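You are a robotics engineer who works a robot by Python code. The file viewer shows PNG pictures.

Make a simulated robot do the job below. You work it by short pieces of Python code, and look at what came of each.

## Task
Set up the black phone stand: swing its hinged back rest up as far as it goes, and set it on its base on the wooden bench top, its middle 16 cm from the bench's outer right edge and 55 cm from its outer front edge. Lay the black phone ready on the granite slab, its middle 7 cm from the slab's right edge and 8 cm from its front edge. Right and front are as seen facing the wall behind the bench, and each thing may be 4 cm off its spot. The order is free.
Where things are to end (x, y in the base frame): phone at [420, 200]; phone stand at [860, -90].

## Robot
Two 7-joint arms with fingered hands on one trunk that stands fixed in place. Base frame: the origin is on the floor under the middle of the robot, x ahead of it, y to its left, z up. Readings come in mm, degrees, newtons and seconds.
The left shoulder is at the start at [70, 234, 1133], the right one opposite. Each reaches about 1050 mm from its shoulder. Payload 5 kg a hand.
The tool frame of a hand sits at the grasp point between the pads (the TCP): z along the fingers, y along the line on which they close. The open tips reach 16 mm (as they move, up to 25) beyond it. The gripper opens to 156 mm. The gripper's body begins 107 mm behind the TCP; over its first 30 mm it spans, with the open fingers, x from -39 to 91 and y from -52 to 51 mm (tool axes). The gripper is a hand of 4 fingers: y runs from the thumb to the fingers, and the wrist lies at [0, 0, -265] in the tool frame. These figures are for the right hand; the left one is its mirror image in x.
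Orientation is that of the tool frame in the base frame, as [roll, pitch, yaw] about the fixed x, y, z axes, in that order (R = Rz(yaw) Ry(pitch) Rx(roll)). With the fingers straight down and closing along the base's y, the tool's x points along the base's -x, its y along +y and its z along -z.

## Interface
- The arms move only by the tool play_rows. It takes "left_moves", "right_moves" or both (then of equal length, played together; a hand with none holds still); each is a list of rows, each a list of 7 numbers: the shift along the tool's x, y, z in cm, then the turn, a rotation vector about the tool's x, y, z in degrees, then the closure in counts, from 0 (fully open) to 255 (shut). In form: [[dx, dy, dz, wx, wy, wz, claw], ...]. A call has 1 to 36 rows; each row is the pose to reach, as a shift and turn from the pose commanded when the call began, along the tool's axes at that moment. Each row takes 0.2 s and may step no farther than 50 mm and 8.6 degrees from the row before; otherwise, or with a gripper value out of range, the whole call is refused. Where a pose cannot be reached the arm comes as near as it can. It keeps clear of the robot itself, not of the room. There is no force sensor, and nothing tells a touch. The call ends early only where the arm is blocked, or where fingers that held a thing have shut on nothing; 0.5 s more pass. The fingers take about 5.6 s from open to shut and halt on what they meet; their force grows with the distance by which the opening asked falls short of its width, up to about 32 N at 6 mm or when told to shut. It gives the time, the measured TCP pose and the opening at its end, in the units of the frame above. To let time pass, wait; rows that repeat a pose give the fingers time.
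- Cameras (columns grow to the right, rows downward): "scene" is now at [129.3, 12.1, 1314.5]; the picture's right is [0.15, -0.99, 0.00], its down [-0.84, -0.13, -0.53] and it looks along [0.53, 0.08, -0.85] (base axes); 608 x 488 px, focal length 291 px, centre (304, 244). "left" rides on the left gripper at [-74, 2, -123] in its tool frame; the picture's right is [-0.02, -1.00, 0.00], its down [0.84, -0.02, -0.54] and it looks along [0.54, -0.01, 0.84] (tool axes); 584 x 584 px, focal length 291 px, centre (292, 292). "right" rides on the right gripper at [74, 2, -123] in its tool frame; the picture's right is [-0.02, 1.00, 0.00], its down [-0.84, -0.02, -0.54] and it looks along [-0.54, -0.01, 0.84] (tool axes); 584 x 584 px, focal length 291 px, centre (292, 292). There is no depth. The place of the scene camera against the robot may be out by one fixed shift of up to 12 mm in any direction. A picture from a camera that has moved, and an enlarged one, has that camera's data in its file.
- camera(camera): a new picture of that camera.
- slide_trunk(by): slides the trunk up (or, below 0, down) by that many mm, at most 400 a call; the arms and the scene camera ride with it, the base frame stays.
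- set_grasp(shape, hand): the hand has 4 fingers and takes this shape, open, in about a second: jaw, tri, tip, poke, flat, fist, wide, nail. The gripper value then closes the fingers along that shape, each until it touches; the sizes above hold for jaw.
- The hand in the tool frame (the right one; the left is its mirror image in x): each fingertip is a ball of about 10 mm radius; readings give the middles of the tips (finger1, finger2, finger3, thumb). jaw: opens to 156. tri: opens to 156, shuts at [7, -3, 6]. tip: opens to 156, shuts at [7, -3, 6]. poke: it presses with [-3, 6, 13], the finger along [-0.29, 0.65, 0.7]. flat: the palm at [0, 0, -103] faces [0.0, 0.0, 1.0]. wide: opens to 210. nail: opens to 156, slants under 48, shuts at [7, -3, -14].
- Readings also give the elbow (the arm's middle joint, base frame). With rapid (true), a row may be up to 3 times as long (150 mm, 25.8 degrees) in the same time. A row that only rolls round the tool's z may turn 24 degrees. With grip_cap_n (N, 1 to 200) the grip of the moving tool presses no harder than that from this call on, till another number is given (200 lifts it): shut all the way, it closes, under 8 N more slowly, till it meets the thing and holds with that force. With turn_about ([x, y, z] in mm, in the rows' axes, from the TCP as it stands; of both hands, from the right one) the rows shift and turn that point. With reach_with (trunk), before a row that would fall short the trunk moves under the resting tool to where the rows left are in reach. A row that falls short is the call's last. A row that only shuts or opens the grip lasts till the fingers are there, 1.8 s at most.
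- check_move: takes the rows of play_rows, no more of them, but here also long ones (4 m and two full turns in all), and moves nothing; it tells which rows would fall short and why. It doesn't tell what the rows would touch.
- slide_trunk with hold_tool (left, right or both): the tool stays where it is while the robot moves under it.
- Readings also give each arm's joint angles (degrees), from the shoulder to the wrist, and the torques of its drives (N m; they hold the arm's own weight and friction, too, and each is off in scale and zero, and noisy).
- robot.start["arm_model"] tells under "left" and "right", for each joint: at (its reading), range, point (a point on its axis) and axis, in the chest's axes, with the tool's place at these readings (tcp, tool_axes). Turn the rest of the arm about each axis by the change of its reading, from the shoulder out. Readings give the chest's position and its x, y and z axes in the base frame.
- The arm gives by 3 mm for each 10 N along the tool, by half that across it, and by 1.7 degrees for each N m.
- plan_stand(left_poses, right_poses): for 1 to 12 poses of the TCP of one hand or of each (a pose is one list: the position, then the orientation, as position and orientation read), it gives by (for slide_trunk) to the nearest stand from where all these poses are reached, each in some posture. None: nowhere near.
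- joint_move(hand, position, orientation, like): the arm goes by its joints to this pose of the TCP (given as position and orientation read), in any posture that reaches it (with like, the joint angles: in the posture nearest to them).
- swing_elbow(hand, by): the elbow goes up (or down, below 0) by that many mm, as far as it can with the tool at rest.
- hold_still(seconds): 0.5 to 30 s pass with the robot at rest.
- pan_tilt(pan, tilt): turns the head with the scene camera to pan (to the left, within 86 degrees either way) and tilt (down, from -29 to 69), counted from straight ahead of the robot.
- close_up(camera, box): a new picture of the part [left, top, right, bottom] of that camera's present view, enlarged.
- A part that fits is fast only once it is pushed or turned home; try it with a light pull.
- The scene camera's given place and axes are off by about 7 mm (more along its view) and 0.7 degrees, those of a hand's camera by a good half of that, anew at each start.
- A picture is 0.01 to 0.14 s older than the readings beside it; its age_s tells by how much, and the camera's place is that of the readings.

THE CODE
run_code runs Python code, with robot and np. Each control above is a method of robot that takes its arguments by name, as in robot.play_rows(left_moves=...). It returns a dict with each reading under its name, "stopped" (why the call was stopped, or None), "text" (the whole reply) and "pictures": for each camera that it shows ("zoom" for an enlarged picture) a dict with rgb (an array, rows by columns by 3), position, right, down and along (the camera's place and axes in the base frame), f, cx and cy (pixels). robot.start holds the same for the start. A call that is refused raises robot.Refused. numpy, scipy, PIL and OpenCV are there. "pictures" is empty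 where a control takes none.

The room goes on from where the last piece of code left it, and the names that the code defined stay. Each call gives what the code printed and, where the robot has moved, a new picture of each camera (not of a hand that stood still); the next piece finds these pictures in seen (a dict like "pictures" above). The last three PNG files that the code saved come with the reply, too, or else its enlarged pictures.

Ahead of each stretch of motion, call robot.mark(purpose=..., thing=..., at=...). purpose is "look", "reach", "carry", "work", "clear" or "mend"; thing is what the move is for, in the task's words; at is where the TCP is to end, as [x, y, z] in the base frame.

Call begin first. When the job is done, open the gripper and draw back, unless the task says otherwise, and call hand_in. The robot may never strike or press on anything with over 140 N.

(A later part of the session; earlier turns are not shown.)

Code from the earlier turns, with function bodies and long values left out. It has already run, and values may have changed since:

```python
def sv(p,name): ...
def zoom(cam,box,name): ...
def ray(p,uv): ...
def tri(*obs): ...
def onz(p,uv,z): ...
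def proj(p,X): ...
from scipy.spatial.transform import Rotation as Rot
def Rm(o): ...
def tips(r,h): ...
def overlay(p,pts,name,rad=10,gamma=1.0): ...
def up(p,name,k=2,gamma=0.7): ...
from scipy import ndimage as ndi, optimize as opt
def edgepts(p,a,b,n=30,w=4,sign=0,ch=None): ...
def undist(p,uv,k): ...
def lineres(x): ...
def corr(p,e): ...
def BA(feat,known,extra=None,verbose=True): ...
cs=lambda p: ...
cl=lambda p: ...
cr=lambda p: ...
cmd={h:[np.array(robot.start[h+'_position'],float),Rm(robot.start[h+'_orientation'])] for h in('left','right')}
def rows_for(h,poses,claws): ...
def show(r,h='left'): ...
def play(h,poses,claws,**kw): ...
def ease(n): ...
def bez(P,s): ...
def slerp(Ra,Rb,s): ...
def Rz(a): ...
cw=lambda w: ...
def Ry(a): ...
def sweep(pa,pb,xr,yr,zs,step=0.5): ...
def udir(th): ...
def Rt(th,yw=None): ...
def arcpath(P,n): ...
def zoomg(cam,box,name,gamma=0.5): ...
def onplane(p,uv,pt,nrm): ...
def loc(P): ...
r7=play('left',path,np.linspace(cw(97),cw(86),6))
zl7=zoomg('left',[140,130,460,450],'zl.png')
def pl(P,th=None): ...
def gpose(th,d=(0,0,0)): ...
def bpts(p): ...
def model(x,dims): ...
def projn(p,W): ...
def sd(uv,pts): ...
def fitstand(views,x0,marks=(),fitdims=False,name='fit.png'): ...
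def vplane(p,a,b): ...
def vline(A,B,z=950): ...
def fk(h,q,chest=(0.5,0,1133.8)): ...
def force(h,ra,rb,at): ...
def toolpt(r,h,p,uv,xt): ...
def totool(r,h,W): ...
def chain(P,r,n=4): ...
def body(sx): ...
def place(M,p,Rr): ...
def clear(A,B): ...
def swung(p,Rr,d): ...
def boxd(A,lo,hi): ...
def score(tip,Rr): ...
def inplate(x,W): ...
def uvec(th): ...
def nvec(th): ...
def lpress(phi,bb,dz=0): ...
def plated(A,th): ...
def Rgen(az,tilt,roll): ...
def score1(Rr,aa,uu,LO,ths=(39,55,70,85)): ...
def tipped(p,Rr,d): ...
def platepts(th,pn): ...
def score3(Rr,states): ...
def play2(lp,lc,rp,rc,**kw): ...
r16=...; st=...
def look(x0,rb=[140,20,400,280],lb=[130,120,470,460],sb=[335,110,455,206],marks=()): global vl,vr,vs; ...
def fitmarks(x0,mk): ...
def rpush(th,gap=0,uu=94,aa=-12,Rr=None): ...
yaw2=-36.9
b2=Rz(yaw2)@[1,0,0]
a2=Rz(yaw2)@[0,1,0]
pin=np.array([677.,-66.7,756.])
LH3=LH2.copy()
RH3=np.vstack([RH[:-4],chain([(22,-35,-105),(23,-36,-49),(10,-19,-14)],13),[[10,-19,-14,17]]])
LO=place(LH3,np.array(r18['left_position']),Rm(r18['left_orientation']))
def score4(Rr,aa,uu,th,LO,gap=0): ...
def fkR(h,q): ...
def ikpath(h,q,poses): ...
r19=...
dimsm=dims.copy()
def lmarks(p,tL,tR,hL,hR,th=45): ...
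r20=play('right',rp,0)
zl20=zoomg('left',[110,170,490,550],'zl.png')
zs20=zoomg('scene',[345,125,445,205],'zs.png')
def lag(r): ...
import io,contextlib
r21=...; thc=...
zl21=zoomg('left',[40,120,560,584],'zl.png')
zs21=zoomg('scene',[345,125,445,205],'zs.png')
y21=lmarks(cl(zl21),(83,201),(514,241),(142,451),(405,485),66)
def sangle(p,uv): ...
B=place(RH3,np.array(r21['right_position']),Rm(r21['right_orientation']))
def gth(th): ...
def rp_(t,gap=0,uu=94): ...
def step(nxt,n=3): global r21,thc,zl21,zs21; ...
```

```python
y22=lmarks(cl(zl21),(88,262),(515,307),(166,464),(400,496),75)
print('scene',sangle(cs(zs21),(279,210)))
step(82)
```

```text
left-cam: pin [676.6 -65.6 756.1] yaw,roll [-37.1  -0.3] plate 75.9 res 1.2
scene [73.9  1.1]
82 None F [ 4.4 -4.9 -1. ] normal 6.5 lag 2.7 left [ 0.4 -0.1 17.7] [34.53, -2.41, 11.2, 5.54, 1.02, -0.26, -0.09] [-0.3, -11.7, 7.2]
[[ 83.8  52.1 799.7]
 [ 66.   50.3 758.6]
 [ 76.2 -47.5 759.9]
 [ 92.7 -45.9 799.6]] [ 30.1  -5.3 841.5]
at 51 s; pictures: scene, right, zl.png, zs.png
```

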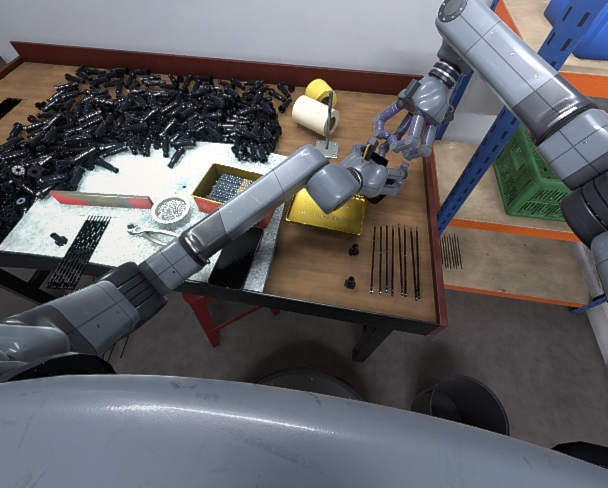

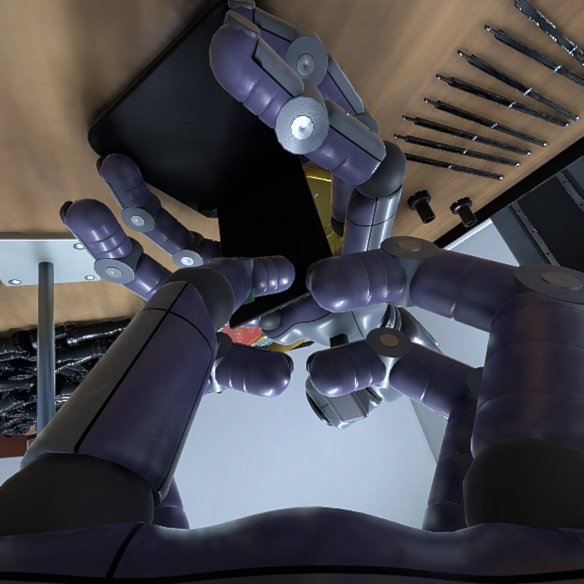

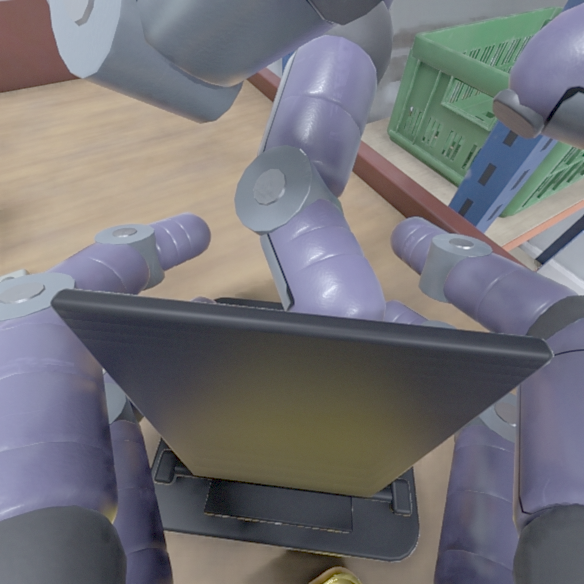

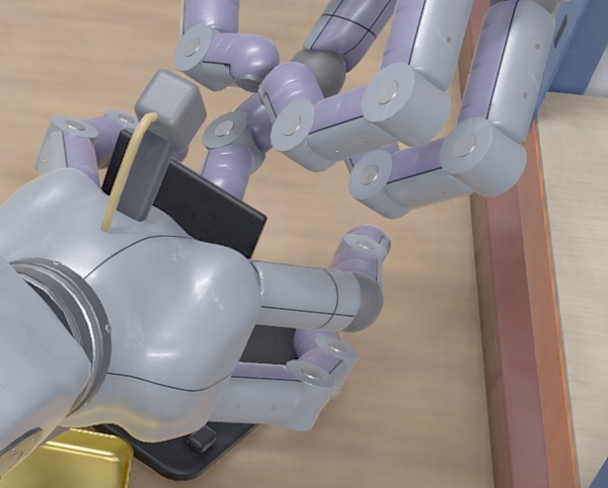

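```python
y23=lmarks(cl(zl21),(53,303),(552,356),(167,465),(402,497),79)
print('scene',sangle(cs(zs21),(267,219)))
print('plate to left hand',[(t,round(plated(LO,t),1)) for t in(79,82,85,88,91,95)])
Pl=np.array(r21['left_position']);Rl=Rm(r21['left_orientation'])
for t in(80,85,90): print(t,[(Rl.T@(pin+u*uvec(t)+s*35.2*a2-Pl)).round(0) for u in(35,80,104) for s in(1,-1)])
B=place(RH3,np.array(r21['right_position']),Rm(r21['right_orientation']));print('clear',clear(B,LO))
zr=zoomg('right',[170,130,470,430],'zr.png')
```

```text
left-cam: pin [674.7 -65.6 755.5] yaw,roll [-37.   -0.3] plate 80.9 res 1.4
scene [79.5 -0.1]
plate to left hand [(79, np.float64(1.3)), (82, np.float64(-0.6)), (85, np.float64(-4.7)), (88, np.float64(-8.8)), (91, np.float64(-11.8)), (95, np.float64(-10.9))]
80 [array([ 18.,  40., -63.]), array([ 20., -30., -69.]), array([-26.,  39., -73.]), array([-23., -31., -80.]), array([-49.,  39., -79.]), array([-47., -31., -85.])]
85 [array([ 19.,  40., -66.]), array([ 21., -30., -72.]), array([-24.,  40., -80.]), array([-21., -30., -86.]), array([-47.,  40., -87.]), array([-44., -30., -94.])]
90 [array([ 20.,  41., -69.]), array([ 22., -29., -75.]), array([-22.,  41., -86.]), array([-19., -29., -93.]), array([-44.,  41., -96.]), array([ -41.,  -29., -102.])]
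clear 13.766336050837587
at 51 s; pictures: zr.png
```

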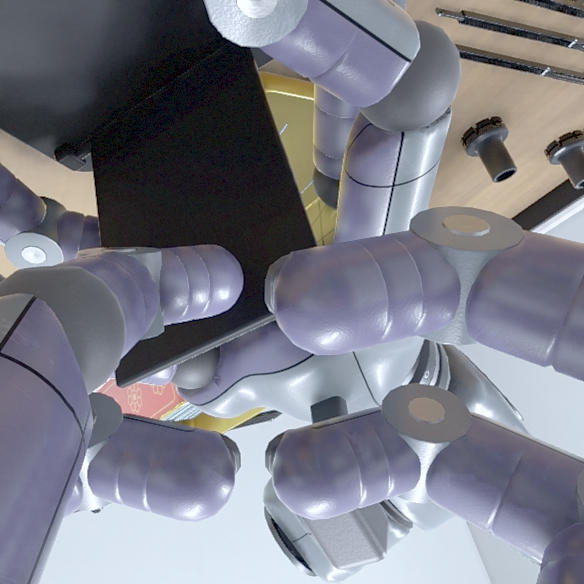

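```python
zl_prev,zs_prev=zl21,zs21
step(85.5)
```

```text
85.5 None F [10.6 -7.3 -2.9] normal 13.0 lag 3.9 left [-1.9  4.9 18.7] [33.19, -4.28, 11.36, 7.96, 2.54, -1.26, -0.15] [0.7, -11.6, 7.9]
[[ 83.8  51.5 798.5]
 [ 66.3  49.3 757.9]
 [ 76.2 -47.6 757.3]
 [ 92.9 -46.5 796.9]] [ 25.7  -6.9 840.8]
at 52 s; pictures: scene, zl.png, zs.png
```

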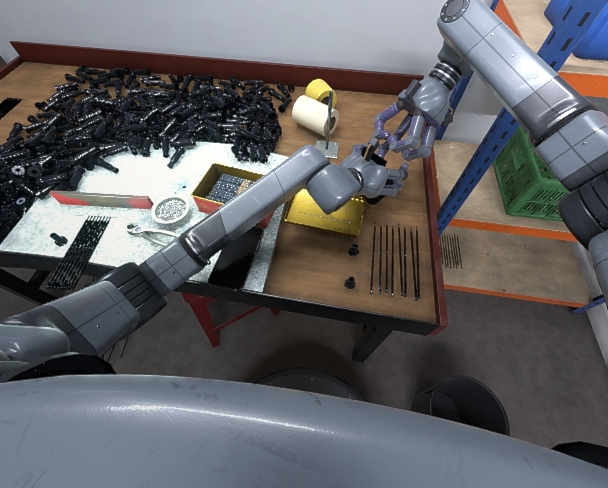

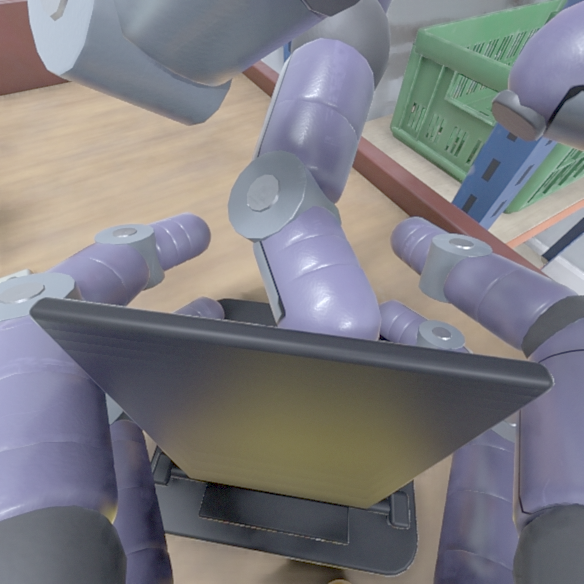

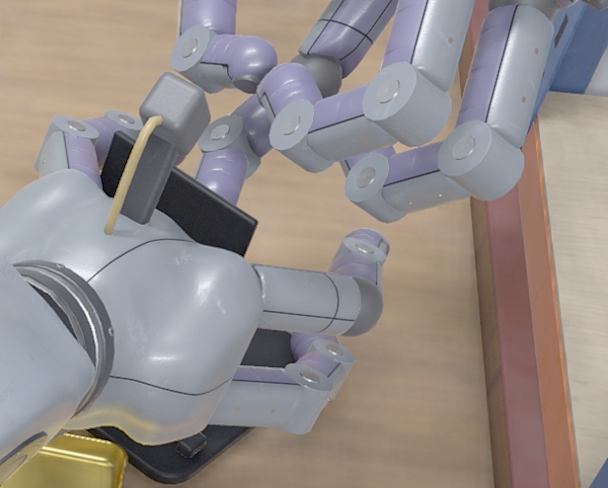

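```python
y24=lmarks(cl(zl21),(30,313),(553,383),(163,468),(398,510),80)
for p,tl,tr,hr in((zs_prev,(122,130),(267,219),(202,436)),(zs21,(116,133),(257,224),(191,441))):
    q=cs(p);H=onz(q,hr,759.2)
    f=lambda t:np.r_[[proj(q,model(np.r_[t[0],t[1],756,t[2],0,0,t[3]],dimsm)[2][k])-uv for k,uv in(('tL',tl),('tR',tr),('hR',hr))]].ravel()
    s=opt.least_squares(f,[677,-66,-37,80]);print('scene',s.x.round(1),np.abs(s.fun).max().round(1))
show(r21,'left')
za_=zoomg('left',[20,290,220,490],'zl.png');zr=zoomg('right',[60,0,400,340],'zr.png');zr2=zoomg('right',[190,270,310,390],'zr2.png')
```

```text
left-cam: pin [674.8 -62.7 755.9] yaw,roll [-38.4  -0.1] plate 80.7 res 2.7
scene [676.8 -65.9 -36.5  78.7] 1.1
scene [674.3 -62.4 -38.2  78.5] 0.8
stopped None t 52.2
  position [737.3, -110.4, 780.0]
  orientation [177.9, 66.4, 146.9]
  gripper_width 78.6
  fingertips [[-22.0, 49.3, 6.0], [22.2, 48.3, 6.1], [21.4, -49.1, 5.9], [-21.6, -49.1, 5.4]]
  joint angles [29.1, 21.3, -44.2, 94.7, -164.4, 37.0, -69.7]
  joint torques [13.17, -0.35, 1.3, 2.78, 0.94, 2.25, 0.13]
  elbow [254.6, 340.4, 853.7]
  chest [-2.0, -0.9, 1134.1]
at 52 s; pictures: zl.png, zr.png, zr2.png
```

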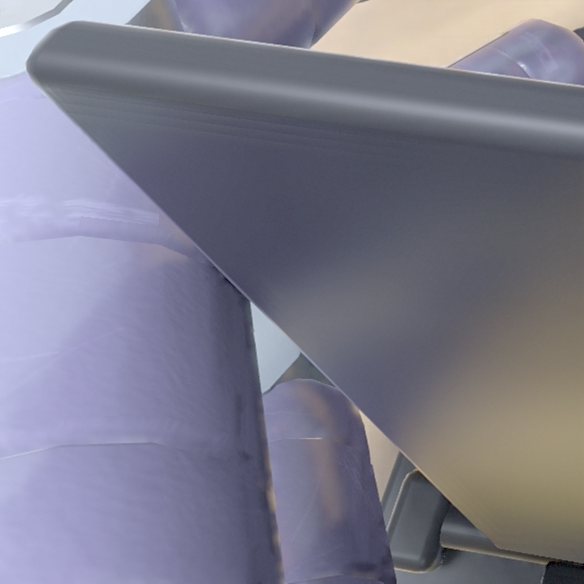

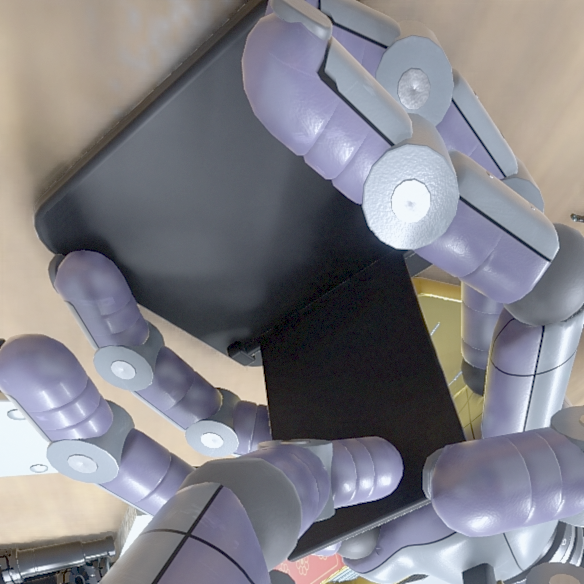

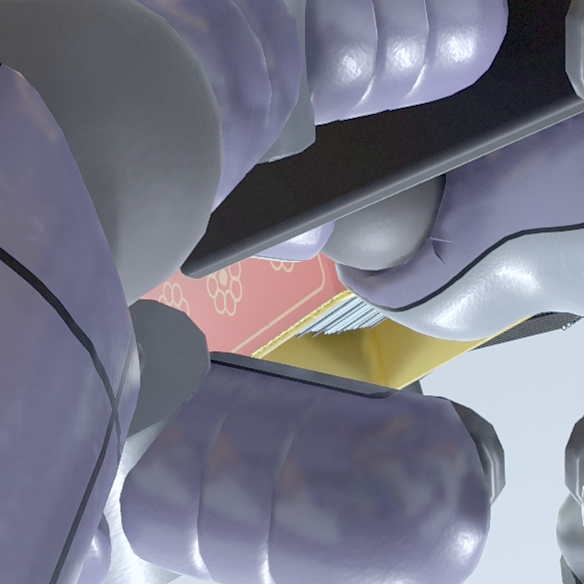

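```python
pin_old,yaw_old=pin.copy(),yaw2
yaw2=-38.3;b2=Rz(yaw2)@[1,0,0];a2=Rz(yaw2)@[0,1,0];pin=np.array([674.6,-62.8,756.])
def ikz(h,q0,p,Rr,ez):
    def f(q):
        pts,axs,t=fk(h,q);return np.r_[(p-t),300*Rot.from_matrix(Rr@fkR(h,q).T).as_rotvec(),(pts[3][2]-ez)*.3]
    s=opt.least_squares(f,q0);pts,_,_=fk(h,s.x)
    seg=np.array([pts[4]+(pts[5]-pts[4])*k for k in np.linspace(0,1,30)])
    return s.x.round(0),round(float(np.abs(s.fun).max()),1),pts[3].round(0),round(boxd(np.c_[seg,np.zeros(30)],np.array([497,145,760]),np.array([640,337,820])))
q0=np.array(r21['left_joint angles'])
for nm,(p,Rr) in {'press62':lpress(62,42),'press56':lpress(56,42),'grip76':(pin+66*uvec(80)-6*Rt(76,yaw2)[:,2],Rt(76,yaw2)),'place76':(pin+[160,-7,0]+66*uvec(80)-6*Rt(76,yaw2)[:,2],Rt(76,yaw2))}.items():
    q=q0
    for ez in(850,890,930,980):
        o=ikz('left',q,p,Rr,ez);q=o[0];print(nm,o)
```

```text
press62 (array([  26.,   24.,  -40.,   97., -147.,   40.,  -87.]), 0.0, array([238., 360., 850.]), 75)
press62 (array([  36.,   31.,  -51.,   97., -147.,   37.,  -75.]), 0.0, array([270., 392., 890.]), 83)
press62 (array([  45.,   35.,  -62.,   97., -148.,   34.,  -64.]), 0.0, array([297., 411., 930.]), 92)
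press62 (array([  57.,   37.,  -75.,   98., -150.,   31.,  -51.]), 0.0, array([326., 422., 980.]), 104)
press56 (array([  28.,   21.,  -38.,   96., -147.,   49.,  -89.]), 0.0, array([249., 343., 850.]), 86)
press56 (array([  37.,   28.,  -49.,   96., -144.,   45.,  -79.]), 0.0, array([281., 377., 890.]), 96)
press56 (array([  46.,   32.,  -60.,   95., -142.,   41.,  -70.]), 0.0, array([307., 398., 930.]), 109)
press56 (array([  58.,   35.,  -73.,   95., -141.,   37.,  -59.]), 0.0, array([334., 411., 980.]), 123)
grip76 (array([  18.,   33.,  -38.,  107., -149.,   24.,  -83.]), 0.0, array([190., 406., 850.]), 77)
grip76 (array([  28.,   39.,  -48.,  108., -160.,   23.,  -63.]), 0.0, array([224., 437., 890.]), 79)
grip76 (array([  38.,   44.,  -59.,  110., -170.,   24.,  -44.]), 0.0, array([254., 455., 930.]), 81)
grip76 (array([  53.,   46.,  -75.,  112., -181.,   27.,  -23.]), 0.0, array([287., 466., 980.]), 83)
place76 (array([  31.,   13.,  -31.,   72., -116.,   22., -129.]), 0.0, array([270., 296., 850.]), 31)
place76 (array([  40.,   22.,  -48.,   72., -113.,   14., -116.]), 0.0, array([300., 344., 890.]), 51)
place76 (array([  48.,   27.,  -61.,   72., -117.,    9., -100.]), 0.0, array([324., 369., 930.]), 70)
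place76 (array([  59.,   31.,  -74.,   75., -140.,    8.,  -64.]), 0.0, array([349., 385., 980.]), 80)
at 52 s; pictures: none, as the robot has not moved
```

```python
pL,RL=cmd['left'];pR,R0R=cmd['right']
gL,RgL=lpress(62,44,4)
up_=np.array([pL[0]-1,pL[1],789.5])
lp=[(pL+(up_-pL)*s,RL) for s in(0,0.15,0.55,0.9)]
lp+=[(up_+(gL-up_)*s+[0,0,3*np.sin(np.pi*s)],slerp(RL,RgL,s)) for s in ease(6)]
back=pR+13*nvec(80)
rp=[(pR+(back-pR)*s,R0R) for s in np.r_[ease(3),np.ones(7)]]
for (a,Ra),(b,Rb) in zip(lp,rp):
    A=place(LH3,a,Ra);B=place(RH3,b,Rb)
    print(np.round([clear(A,B),plated(A,80)]),st(a+np.array([[22,49,6],[22,-49,6]])@Ra.T).ravel())
print(robot.check_move(left_moves=rows_for('left',lp,cw(79)),right_moves=rows_for('right',rp,0))['text'])
robot.mark(purpose='mend',thing='phone stand base',at=[float(a) for a in lpress(62,44,-2)[0].round()])
r25=play2(lp,cw(79),rp,0)
zl25=zoomg('left',[0,0,584,584],'zl.png');zs25=zoomg('scene',[335,125,435,205],'zs.png')
```

```text
[12. -5.] [ 70.4  51.3 746.5  82.3 -46.  746.5]
[17. -4.] [ 70.3  51.2 749.6  82.2 -46.1 749.6]
[19. -3.] [ 70.   50.9 757.8  81.9 -46.3 757.8]
[17. -1.] [ 69.7  50.7 764.9  81.6 -46.5 764.9]
[16.  0.] [ 67.7  50.6 767.6  78.8 -46.8 767.6]
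[17.  2.] [ 63.   50.3 768.9  71.8 -47.3 768.8]
[19.  6.] [ 56.8  49.9 769.5  62.8 -47.9 769.4]
[24. 10.] [ 50.6  49.5 768.5  53.7 -48.5 768.4]
[28. 13.] [ 45.9  49.1 766.8  46.8 -48.9 766.7]
[30. 14.] [ 44.  49. 766.  44. -49. 766.]
every row is in reach
left fingertips at the last pose, as now bent (base frame): [[756.0, -65.0, 805.0], [739.0, -53.0, 766.0], [679.0, -129.0, 766.0], [695.0, -142.0, 805.0]]
right fingertips at the last pose, as now bent (base frame): [[706.0, -143.0, 871.0], [698.0, -109.0, 897.0], [720.0, -97.0, 890.0], [700.0, -93.0, 841.0]]
stopped None t 55.4
  position [713.8, -93.9, 788.0]
  orientation [179.8, 61.7, 141.7]
  gripper_width 79.2
  fingertips [[-22.2, 49.2, 6.8], [22.2, 49.0, 5.8], [21.4, -49.1, 5.9], [-21.6, -49.1, 5.4]]
  joint angles [33.7, 29.0, -47.9, 97.1, -146.6, 38.3, -78.4]
  joint torques [23.97, -3.07, 9.31, 11.42, 1.07, -1.16, -0.2]
  elbow [265.8, 380.4, 882.4]
  chest [0.0, -1.0, 1134.8]
stopped None t 55.4
  position [695.0, -102.5, 850.2]
  orientation [160.0, 37.6, -74.8]
  gripper_width 0.0
  fingertips [[22.4, 14.4, -40.0], [-22.3, 12.8, -39.8], [-22.6, -12.8, -40.4], [0.0, -0.4, 7.6]]
  joint angles [75.0, 21.2, -64.3, 50.9, 107.5, -108.3, -167.7]
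  joint torques [34.68, 0.95, 10.34, 4.62, 0.01, -0.14, 0.0]
  elbow [399.5, -332.0, 1059.3]
  chest [0.0, -1.0, 1134.8]
at 55 s; pictures: scene, right, left, zl.png, zs.png
```

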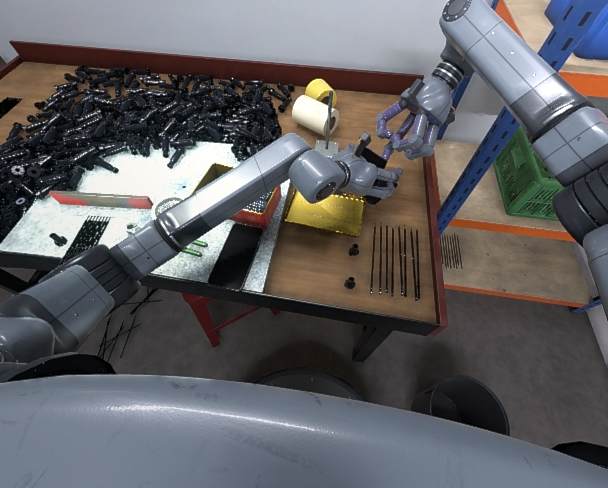

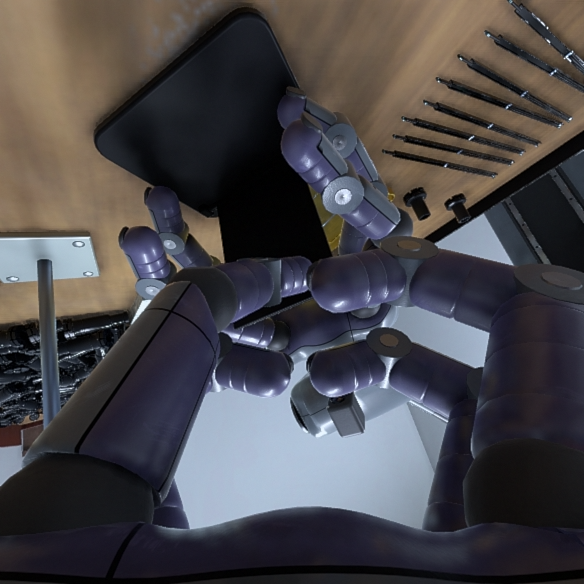

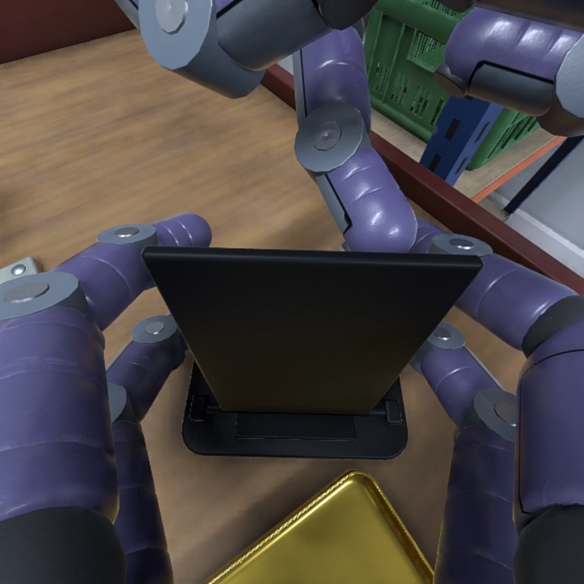

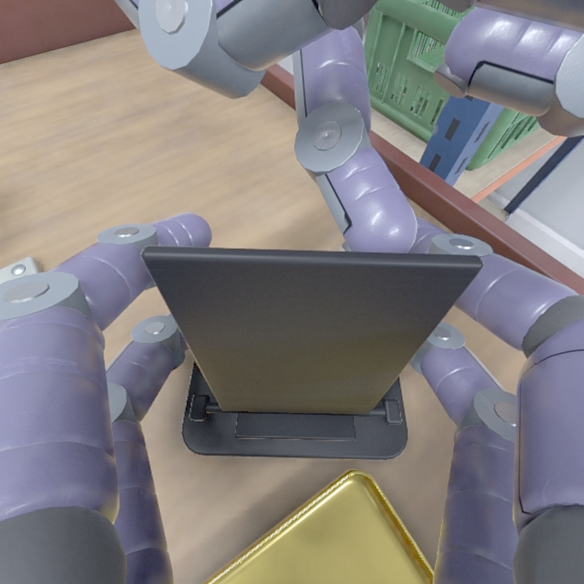

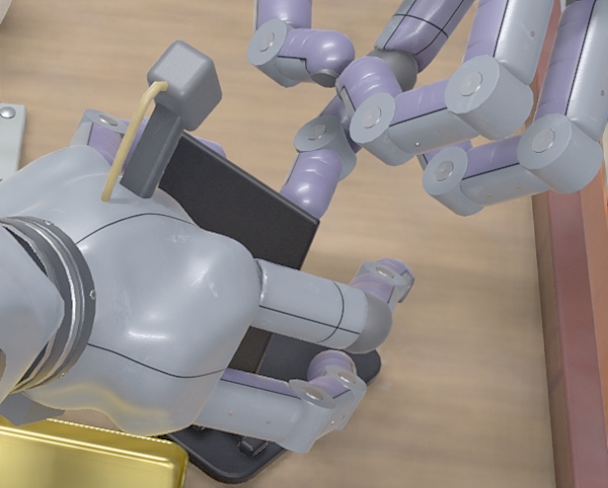

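```python
y25=lmarks(cl(zl25),(142,255),(483,264),(200,407),(393,411),80)
print(st(tips(r25,'left')),st(tips(r25,'right'))[3])
robot.mark(purpose='work',thing='phone stand back rest',at=[float(a) for a in pR.round()])
lp=[lpress(62,44,4-19*s) for s in np.r_[ease(4),np.ones(4)]]
rp=[(back+(pR+2*a2-back)*s,R0R) for s in np.r_[0,0,ease(6)]]
r26=play2(lp,cw(79),rp,0)
F=force('right',r25,r26,tips(r26,'right')[3]);print('F',F,F@nvec(80),'left',force('left',r25,r26,pin+44*b2))
print(st(tips(r26,'left')),st(tips(r26,'right'))[3])
zl26=zoomg('left',[110,170,510,570],'zl.png');zs26=zoomg('scene',[335,125,435,205],'zs.png')
```

```text
left-cam: pin [674.7 -63.1 755. ] yaw,roll [-38.4  -0.5] plate 80.5 res 1.7
[[ 66.4  49.1 804.4]
 [ 44.5  48.9 765.8]
 [ 45.2 -49.2 766.3]
 [ 65.2 -49.2 804.4]] [ 35.7 -17.7 844.4]
stopped None t 57.4
  position [712.3, -93.0, 781.2]
  orientation [179.8, 62.7, 141.5]
  gripper_width 79.3
  fingertips [[-22.2, 49.2, 6.8], [22.2, 49.0, 5.8], [21.4, -49.1, 5.9], [-21.6, -49.1, 5.4]]
  joint angles [33.0, 29.1, -48.2, 96.5, -147.1, 36.1, -78.5]
  joint torques [12.48, 0.68, 1.74, 3.21, 0.22, 2.59, -0.2]
  elbow [260.3, 381.7, 877.9]
  chest [-1.5, -1.1, 1133.1]
stopped None t 57.4
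  position [687.7, -94.6, 851.5]
  orientation [160.3, 37.2, -75.0]
  gripper_width 0.0
  fingertips [[22.4, 14.4, -40.0], [-22.3, 12.8, -39.8], [-22.6, -12.8, -40.4], [1.6, 0.2, 6.7]]
  joint angles [74.2, 22.4, -63.9, 54.5, 107.7, -107.5, -165.3]
  joint torques [34.11, -5.08, 11.35, 7.61, 2.24, -0.37, -0.09]
  elbow [396.6, -340.5, 1057.9]
  chest [-1.5, -1.1, 1133.1]
F [ 5.7 -6.2 -2.3] 8.588909590030754 left [-1.7  0.7 17.7]
[[ 64.5  48.8 797.9]
 [ 43.3  48.7 758.9]
 [ 43.7 -49.4 759.4]
 [ 63.  -49.5 797.8]] [ 26.5 -17.3 845.6]
at 57 s; pictures: scene, right, left, zl.png, zs.png
```

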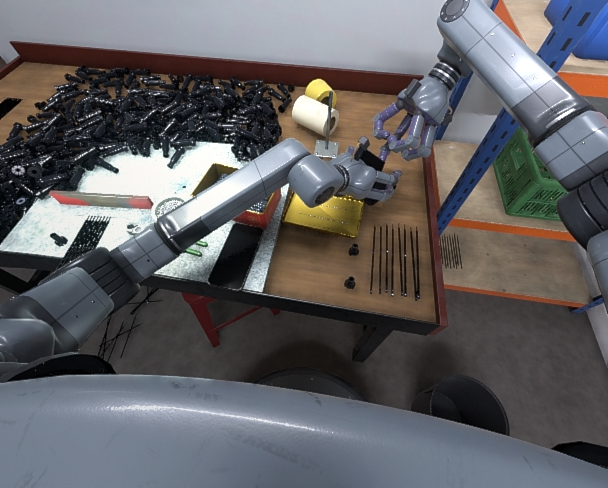

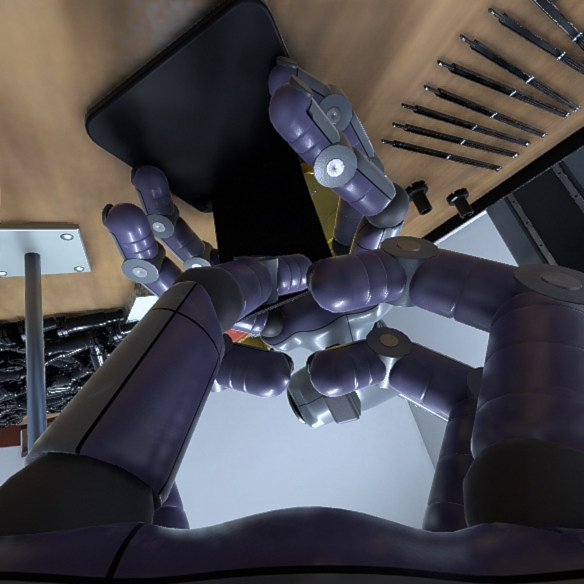

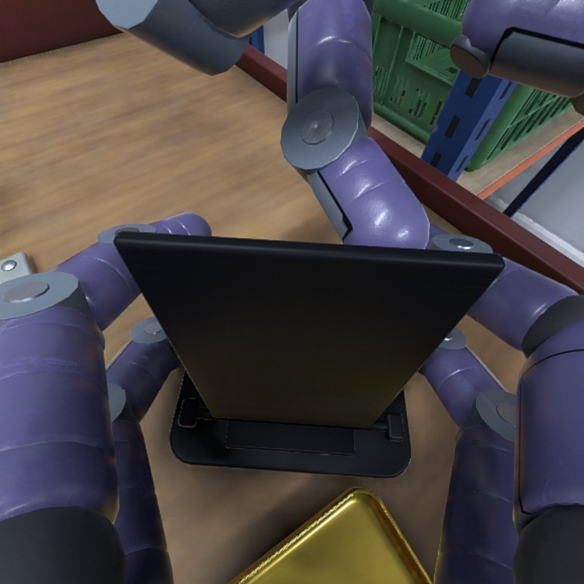

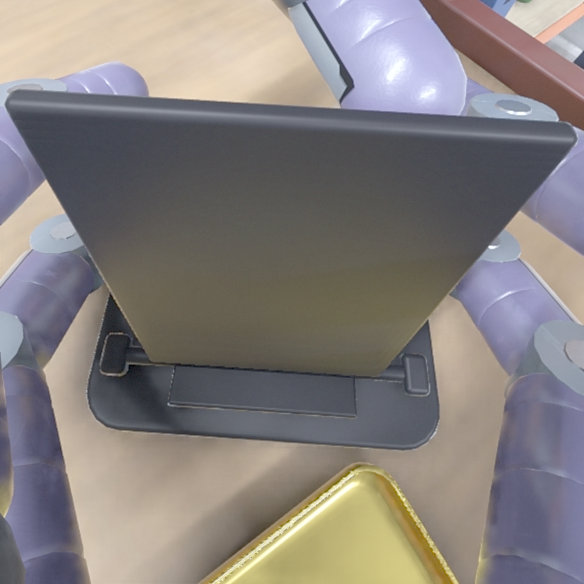

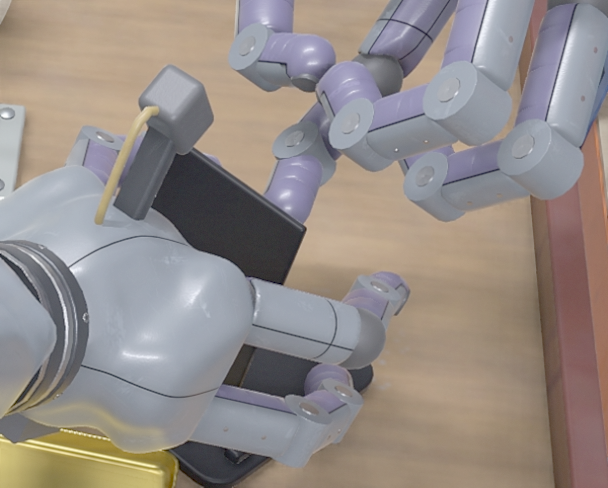

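```python
y26=lmarks(cl(zl26),(6,100),(578,136),(114,354),(416,375),80)
# full pose in the left camera alone, with the base's front edge and the lip as a check
for nm,p,lipL,lipR,y in(('before',cl(zl25),(235,436),(355,439),y25),('pushed',cl(zl26),(169,403),(356,415),y26)):
    print(nm,[((onz(p,uv,757)-y[:3])@Rz(y[3])).round(1) for uv in(lipL,lipR)])
for p,tr,hr in((zs25,(319,220),(251,443)),(zs26,(305,229),(237,452))):
    q=cs(p);H=onz(q,hr,759.2);T=onz(q,tr,858.8);print('scene: top corner behind hinge block by',((T-H)@b2).round(1),((T-H)@a2).round(1))
```

```text
left-cam: pin [672.1 -57.5 756. ] yaw,roll [-41.1  -0.2] plate 80.4 res 2.4
before [array([-12.3,  28.3,   2. ]), array([-12.4, -27.1,   2. ])]
pushed [array([-12.2,  27.6,   1. ]), array([-11.9, -27.9,   1. ])]
scene: top corner behind hinge block by 22.3 12.3
scene: top corner behind hinge block by 22.7 12.1
at 57 s; pictures: none, as the robot has not moved
```

```python
yaw2=-41.0;b2=Rz(yaw2)@[1,0,0];a2=Rz(yaw2)@[0,1,0];pin=np.array([672.3,-57.8,756.])
def lgrip(pn,yw,ph=78,th=79.8):
    b=Rz(yw)@[1,0,0];u=b*np.cos(np.radians(th))+[0,0,np.sin(np.radians(th))];nn=b*np.sin(np.radians(th))-[0,0,np.cos(np.radians(th))]
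    Rr=Rt(ph,yw);return pn+65*u-0.3*nn-6*Rr[:,2],Rr
pL,RL=cmd['left'];pR,R0R=cmd['right']
gL,RgL=lgrip(pin,yaw2)
n=14
lpp=arcpath([pL,pL+[0,0,34],gL+22*b2-[0,0,4],gL],n-2)
lp=[(pL,RL)]*2+[(p,slerp(RL,RgL,np.clip((s-.25)/.75,0,1))) for p,s in zip(lpp,ease(n-2))]
home=np.array([685.,-240,965])
g0=np.array(gth(85.5))
rp=[(p,Rgen(*(g0+(np.array([136,0,70])-g0)*np.clip(s*1.1,0,1)))) for p,s in zip(arcpath([pR,pR+45*b2+[0,0,10],home+[25,40,-50],home],n),ease(n))]
for (a,Ra),(b,Rb) in zip(lp,rp):
    A=place(LH3,a,Ra);B=place(RH3,b,Rb)
    print(np.round([clear(A,B),plated(A,80),plated(B,80),boxd(B,np.array([768,-1000,0]),np.array([1200,-330,2000]))]))
print(max(np.degrees(Rot.from_matrix(a[1].T@b[1]).magnitude()) for a,b in zip(rp[:-1],rp[1:])))
o=ikpath('left',r26['left_joint angles'],lp)[-1];print(o,fk('left',o[0])[0][3])
t=robot.check_move(left_moves=rows_for('left',lp,cw(80)),right_moves=rows_for('right',rp,0))['text'];print(t)
```

```text
[31.  8. 21. 52.]
[36.  8. 29. 51.]
[43.  8. 40. 49.]
[52.  9. 52. 46.]
[62. 10. 65. 42.]
[71. 13. 78. 40.]
[84. 13. 92. 37.]
[100.  13. 106.  38.]
[114.  11. 119.  43.]
[125.   8. 132.  51.]
[137.   5. 142.  61.]
[149.   3. 152.  63.]
[157.   2. 160.  61.]
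[161.   2. 163.  60.]
6.951668838121986
(array([  24.03359781,   39.00597544,  -44.95245988,  105.64584815,
       -147.6482585 ,   16.82845156,  -77.94932208]), np.float64(5.423537182107425e-05)) [208.7562352  436.66851969 880.679562  ]
every row is in reach
left fingertips at the last pose, as now bent (base frame): [[717.0, -32.0, 841.0], [710.0, -26.0, 799.0], [645.0, -100.0, 799.0], [652.0, -106.0, 842.0]]
right fingertips at the last pose, as now bent (base frame): [[665.0, -255.0, 1005.0], [681.0, -214.0, 1005.0], [705.0, -223.0, 1004.0], [685.0, -241.0, 957.0]]
at 57 s; pictures: scene
```

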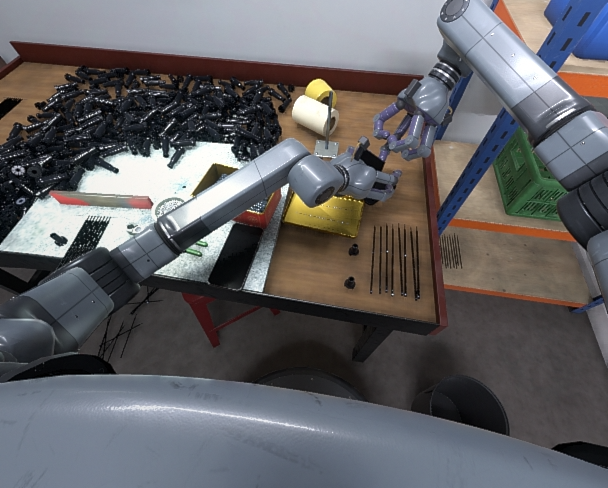

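```python
gL,RgL=lgrip(pin,yaw2,77)
lpp=arcpath([pL,pL+[0,0,34],gL+22*b2-[0,0,4],gL],n-2)
lp=[(pL,RL)]*2+[(p,slerp(RL,RgL,np.clip((s-.25)/.75,0,1))) for p,s in zip(lpp,ease(n-2))]
robot.mark(purpose='reach',thing='phone stand',at=[float(a) for a in gL.round()])
r27=play2(lp,[cw(79)]*8+[cw(84)]*6,rp,0)
robot.mark(purpose='clear',thing='phone stand',at=[float(a) for a in home])
r27=robot.set_grasp(shape='jaw',hand='right')
x27=look(np.r_[pin,yaw2,0,0,80],lb=[130,150,470,490],rb=[230,190,450,410],sb=[335,125,435,205])
print(inplate(x27,tips(r27,'left')))
```

```text
stopped None t 60.5
  position [675.8, -63.2, 820.6]
  orientation [179.2, 76.8, 138.6]
  gripper_width 83.1
  fingertips [[-22.0, 50.9, 6.7], [21.4, 51.0, 5.4], [22.2, -51.5, 5.8], [-22.3, -51.1, 6.3]]
  joint angles [24.2, 38.7, -44.6, 106.1, -148.2, 18.8, -77.6]
  joint torques [20.59, 0.61, 8.92, 11.26, 1.3, -1.38, -0.25]
  elbow [211.4, 436.2, 880.9]
  chest [0.8, -0.3, 1132.5]
stopped None t 60.5
  position [685.4, -239.7, 964.6]
  orientation [179.8, 0.2, -109.9]
  gripper_width 0.0
  fingertips [[22.4, 14.4, -40.0], [-22.3, 12.8, -39.8], [-22.6, -12.8, -40.4], [0.0, -0.2, 6.1]]
  joint angles [85.3, 47.1, -71.8, 94.5, 88.2, -104.8, -113.3]
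  joint torques [28.94, 0.36, 14.7, 0.26, -1.12, -0.09, -0.09]
  elbow [332.4, -470.8, 1122.3]
  chest [0.8, -0.3, 1132.5]
fit pin [673.5 -58.5 753.4] yaw,tip,roll [-41.    2.3   0.1] hinge 75.9 rms [(230, 0.4), (64, 1.13), (136, 0.37)]
[[ 88.4  49.2  -2.2]
 [ 45.1  49.2  -4.5]
 [ 44.3 -53.3  -3.3]
 [ 88.8 -52.8  -1.7]]
at 61 s; pictures: scene, right, left, fit.png
```

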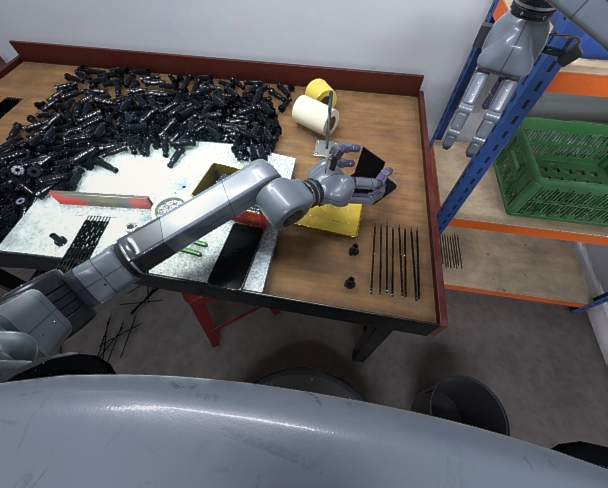

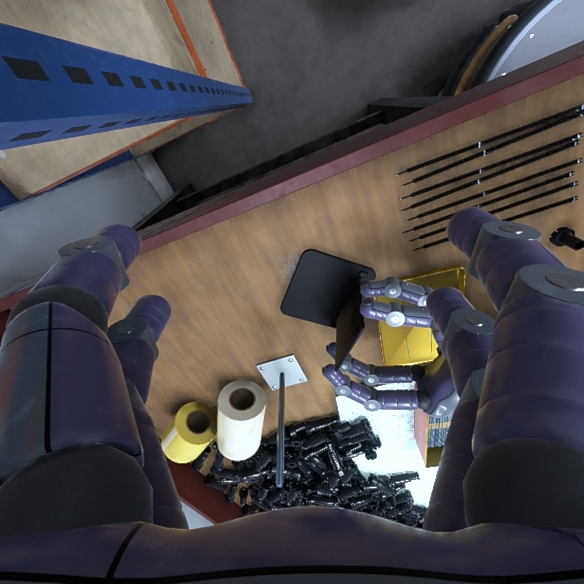

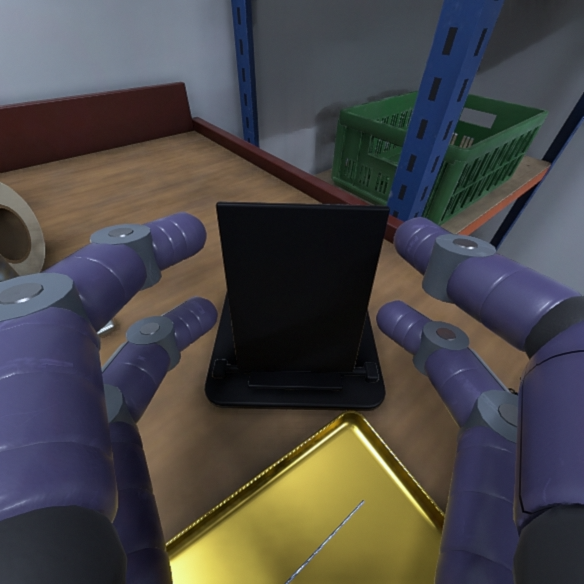

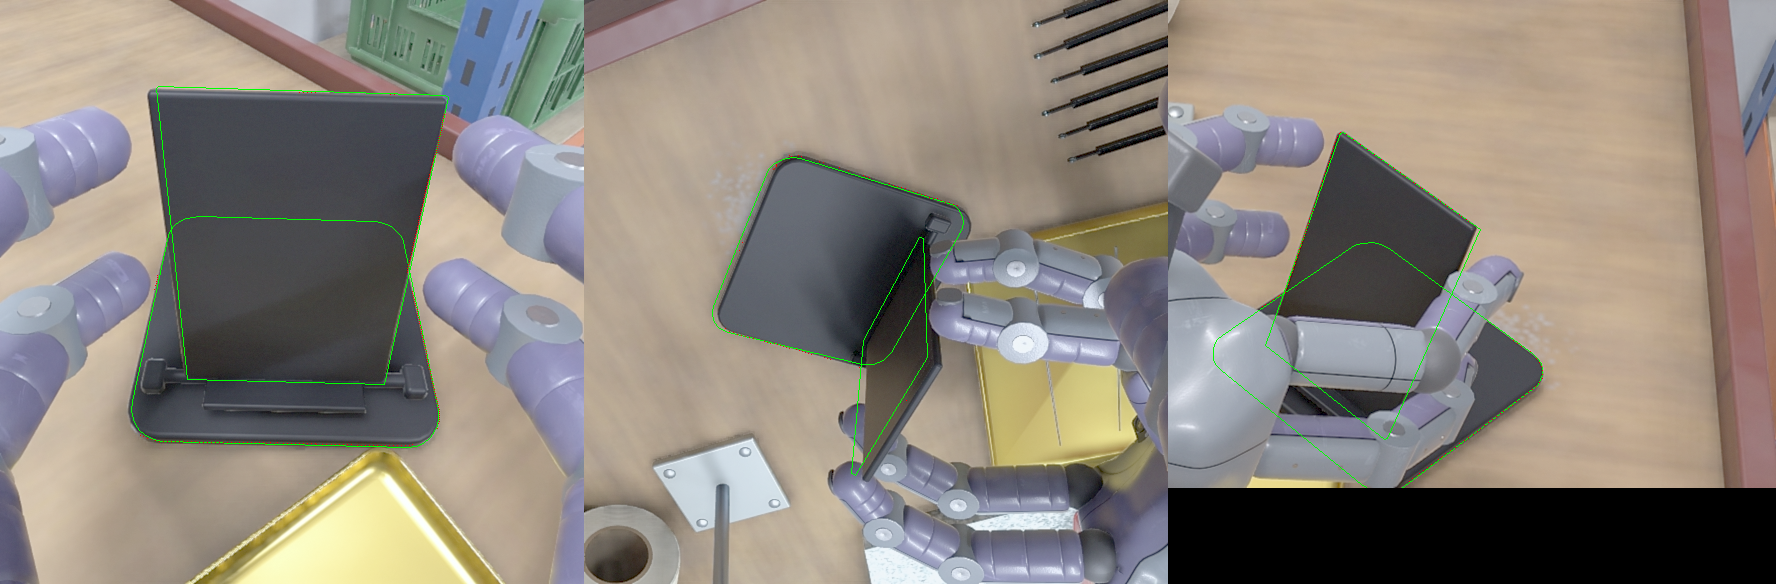

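```python
y27=lmarks(vl,(149,94),(447,100),(154,377),(415,381),80)
print(inplate(np.r_[y27[:4],0,y27[4:]],tips(r27,'left')))
y7=lmarks(cl(zl7),(143,131),(451,140),(142,442),(424,447));print(inplate(np.r_[y7[:4],0,y7[4:]],tips(r7,'left')))
zr27=zoomg('right',[300,270,420,390],'zr.png')
overlay(cr(zr27),tips(r27,'left'),'o1.png',gamma=0.5)
```

```text
left-cam: pin [671.7 -56.3 755.9] yaw,roll [-40.4  -0.1] plate 79.8 res 2.5
[[ 86.8  48.1   4. ]
 [ 43.5  48.5   0.4]
 [ 42.  -54.    0.7]
 [ 86.5 -53.9   3.5]]
left-cam: pin [710.3 -88.6 754.5] yaw,roll [-34.7  -0.2] plate 43.0 res 0.8
[[ 89.2  50.8   0.8]
 [ 45.   52.6  -0.2]
 [ 43.6 -53.8  -0.6]
 [ 87.4 -53.6   0.6]]
at 61 s; pictures: zr.png, o1.png
```

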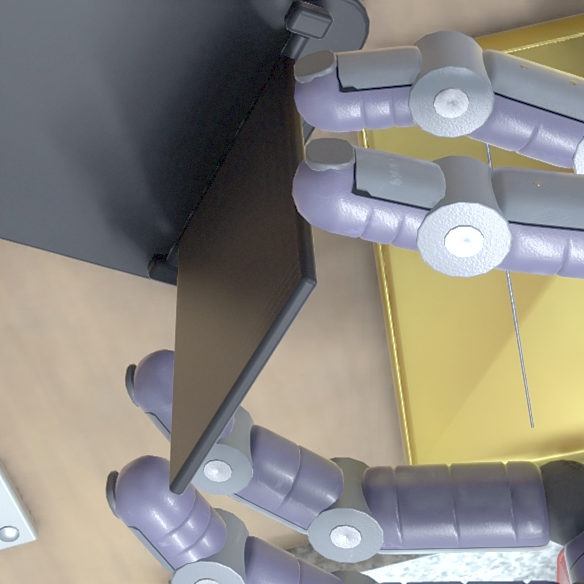

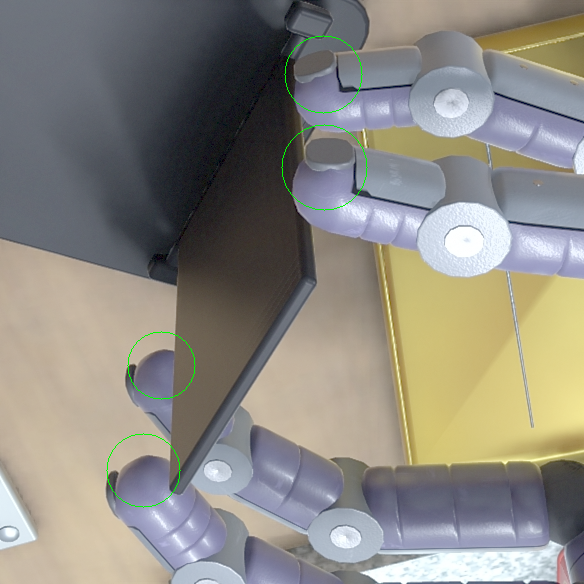

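```python
robot.mark(purpose='reach',thing='phone stand',at=[float(a) for a in gL.round()])
r28=play('left',[tuple(cmd['left'])],255,grip_cap_n=20)
zl28=zoomg('left',[130,150,470,490],'zl.png')
pG,RG=cmd['left']
def carrypose(yw,mid,dz):
    D=Rz(yw-yaw2);pn=np.r_[mid,756.]-33*(Rz(yw)@[1,0,0]);return pn+D@(pG-pin)+[0,0,dz],D@RG
mid0=(pin+33*b2)[:2];mid1=np.array([860.,-90])
rod=np.array([[819,48,z,6] for z in range(750,935,10)],float)
rolls=np.array([[x,y,790,48] for x,y in((895,75),(905,110),(1000,80))],float)
for yw in(-30,-20,-10):
    path=[carrypose(yaw2+(yw-yaw2)*s,mid0+(mid1-mid0)*s,25*min(1,4*s,4*(1-s))) for s in np.linspace(0,1,9)[1:]]
    print(yw,'rod',min(round(clear(place(LH3,*p),rod)) for p in path),'rolls',min(round(clear(place(LH3,*p),rolls)) for p in path))
    for q,e in ikpath('left',r28['left_joint angles'],path)[1::2]:
        pts,_,_=fk('left',q);seg=np.array([pts[4]+(pts[5]-pts[4])*k for k in np.linspace(0,1,30)])
        print('   ',q.round(0),round(e,3),pts[3].round(0),round(boxd(np.c_[seg,np.zeros(30)],np.array([497,145,760]),np.array([640,337,820]))))
    for ez in(900,940,980):
        print('  ez',ikz('left',q,*path[-1],ez),ikz('left',q,*path[3],ez)[0])
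```

```text
stopped None t 62.8
  position [676.0, -63.4, 820.3]
  orientation [178.9, 76.9, 138.2]
  gripper_width 66.0
  fingertips [[-21.5, 43.0, 5.8], [22.3, 43.0, 6.3], [22.2, -42.1, 5.6], [-22.0, -41.9, 6.3]]
  joint angles [24.2, 38.6, -44.6, 106.1, -148.2, 18.9, -77.6]
  joint torques [20.67, 0.36, 9.21, 11.49, 1.17, -1.2, -0.2]
  elbow [211.4, 436.2, 880.9]
  chest [0.9, -0.4, 1132.5]
-30 rod 16 rolls 36
    [  28.   35.  -44.  102. -148.   22.  -77.] 0.0 [234. 415. 880.] 82
    [  31.   30.  -43.   96. -150.   23.  -77.] 0.0 [253. 390. 875.] 76
    [  34.   25.  -42.   89. -153.   23.  -77.] 0.0 [273. 362. 875.] 70
    [  36.   20.  -42.   80. -156.   20.  -77.] 0.0 [289. 331. 875.] 51
  ez (array([  42.,   24.,  -50.,   81., -163.,   20.,  -62.]), 0.0, array([307., 351., 900.]), 64) [  36.   34.  -50.   97. -156.   22.  -65.]
  ez (array([  51.,   28.,  -63.,   82., -172.,   21.,  -41.]), 0.0, array([331., 370., 940.]), 77) [  46.   38.  -60.   99. -165.   23.  -47.]
  ez (array([  60.,   30.,  -75.,   84., -180.,   23.,  -23.]), 0.0, array([353., 379., 980.]), 86) [  56.   40.  -72.  100. -173.   24.  -30.]
-20 rod 30 rolls 47
    [  24.   32.  -40.  104. -154.   25.  -76.] 0.0 [222. 400. 862.] 82
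    [  25.   24.  -36.   99. -162.   28.  -74.] 0.0 [231. 357. 845.] 73
    [  19.    8.  -24.   93. -164.   30.  -89.] 0.035 [214. 268. 814.] 67
    [  15.  -16.   -6.   82. -164.   25. -119.] 0.025 [188. 133. 817.] 99
  ez (array([  15.,  -47.,   23.,   80., -151.,   28., -174.]), 0.0, array([166., -13., 900.]), 150) [   3.  -49.   18.   97. -151.   48. -175.]
  ez (array([  21.,  -55.,   36.,   79., -149.,   30., -187.]), 0.0, array([172., -43., 940.]), 150) [   7.  -58.   26.   98. -153.   50. -184.]
  ez (array([  30.,  -62.,   52.,   79., -149.,   32., -199.]), 0.0, array([183., -63., 980.]), 150) [  14.  -65.   38.   98. -155.   52. -192.]
-10 rod 44 rolls 60
    [  21.   28.  -37.  105. -159.   28.  -75.] 0.0 [210. 383. 846.] 84
    [  12.    6.  -22.  100. -164.   32.  -93.] 0.045 [171. 259. 797.] 89
    [   6.  -23.   -3.   93. -164.   28. -127.] 0.068 [135.  95. 816.] 123
    [  10.  -23.    8.   85. -164.   19. -135.] 0.452 [159. 101. 819.] 63
  ez (array([  12.,  -47.,   18.,   79., -160.,   14., -162.]), 0.0, array([152., -18., 900.]), 192) [  -1.  -50.   13.   98. -152.   40. -172.]
  ez (array([  16.,  -56.,   29.,   76., -143.,   14., -189.]), 0.0, array([157., -48., 940.]), 195) [   2.  -58.   21.   98. -152.   43. -182.]
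  ez (array([  24.,  -63.,   43.,   75., -133.,   15., -210.]), 0.0, array([166., -69., 980.]), 195) [   7.  -66.   31.   98. -153.   45. -191.]
at 63 s; pictures: scene, left, zl.png
```

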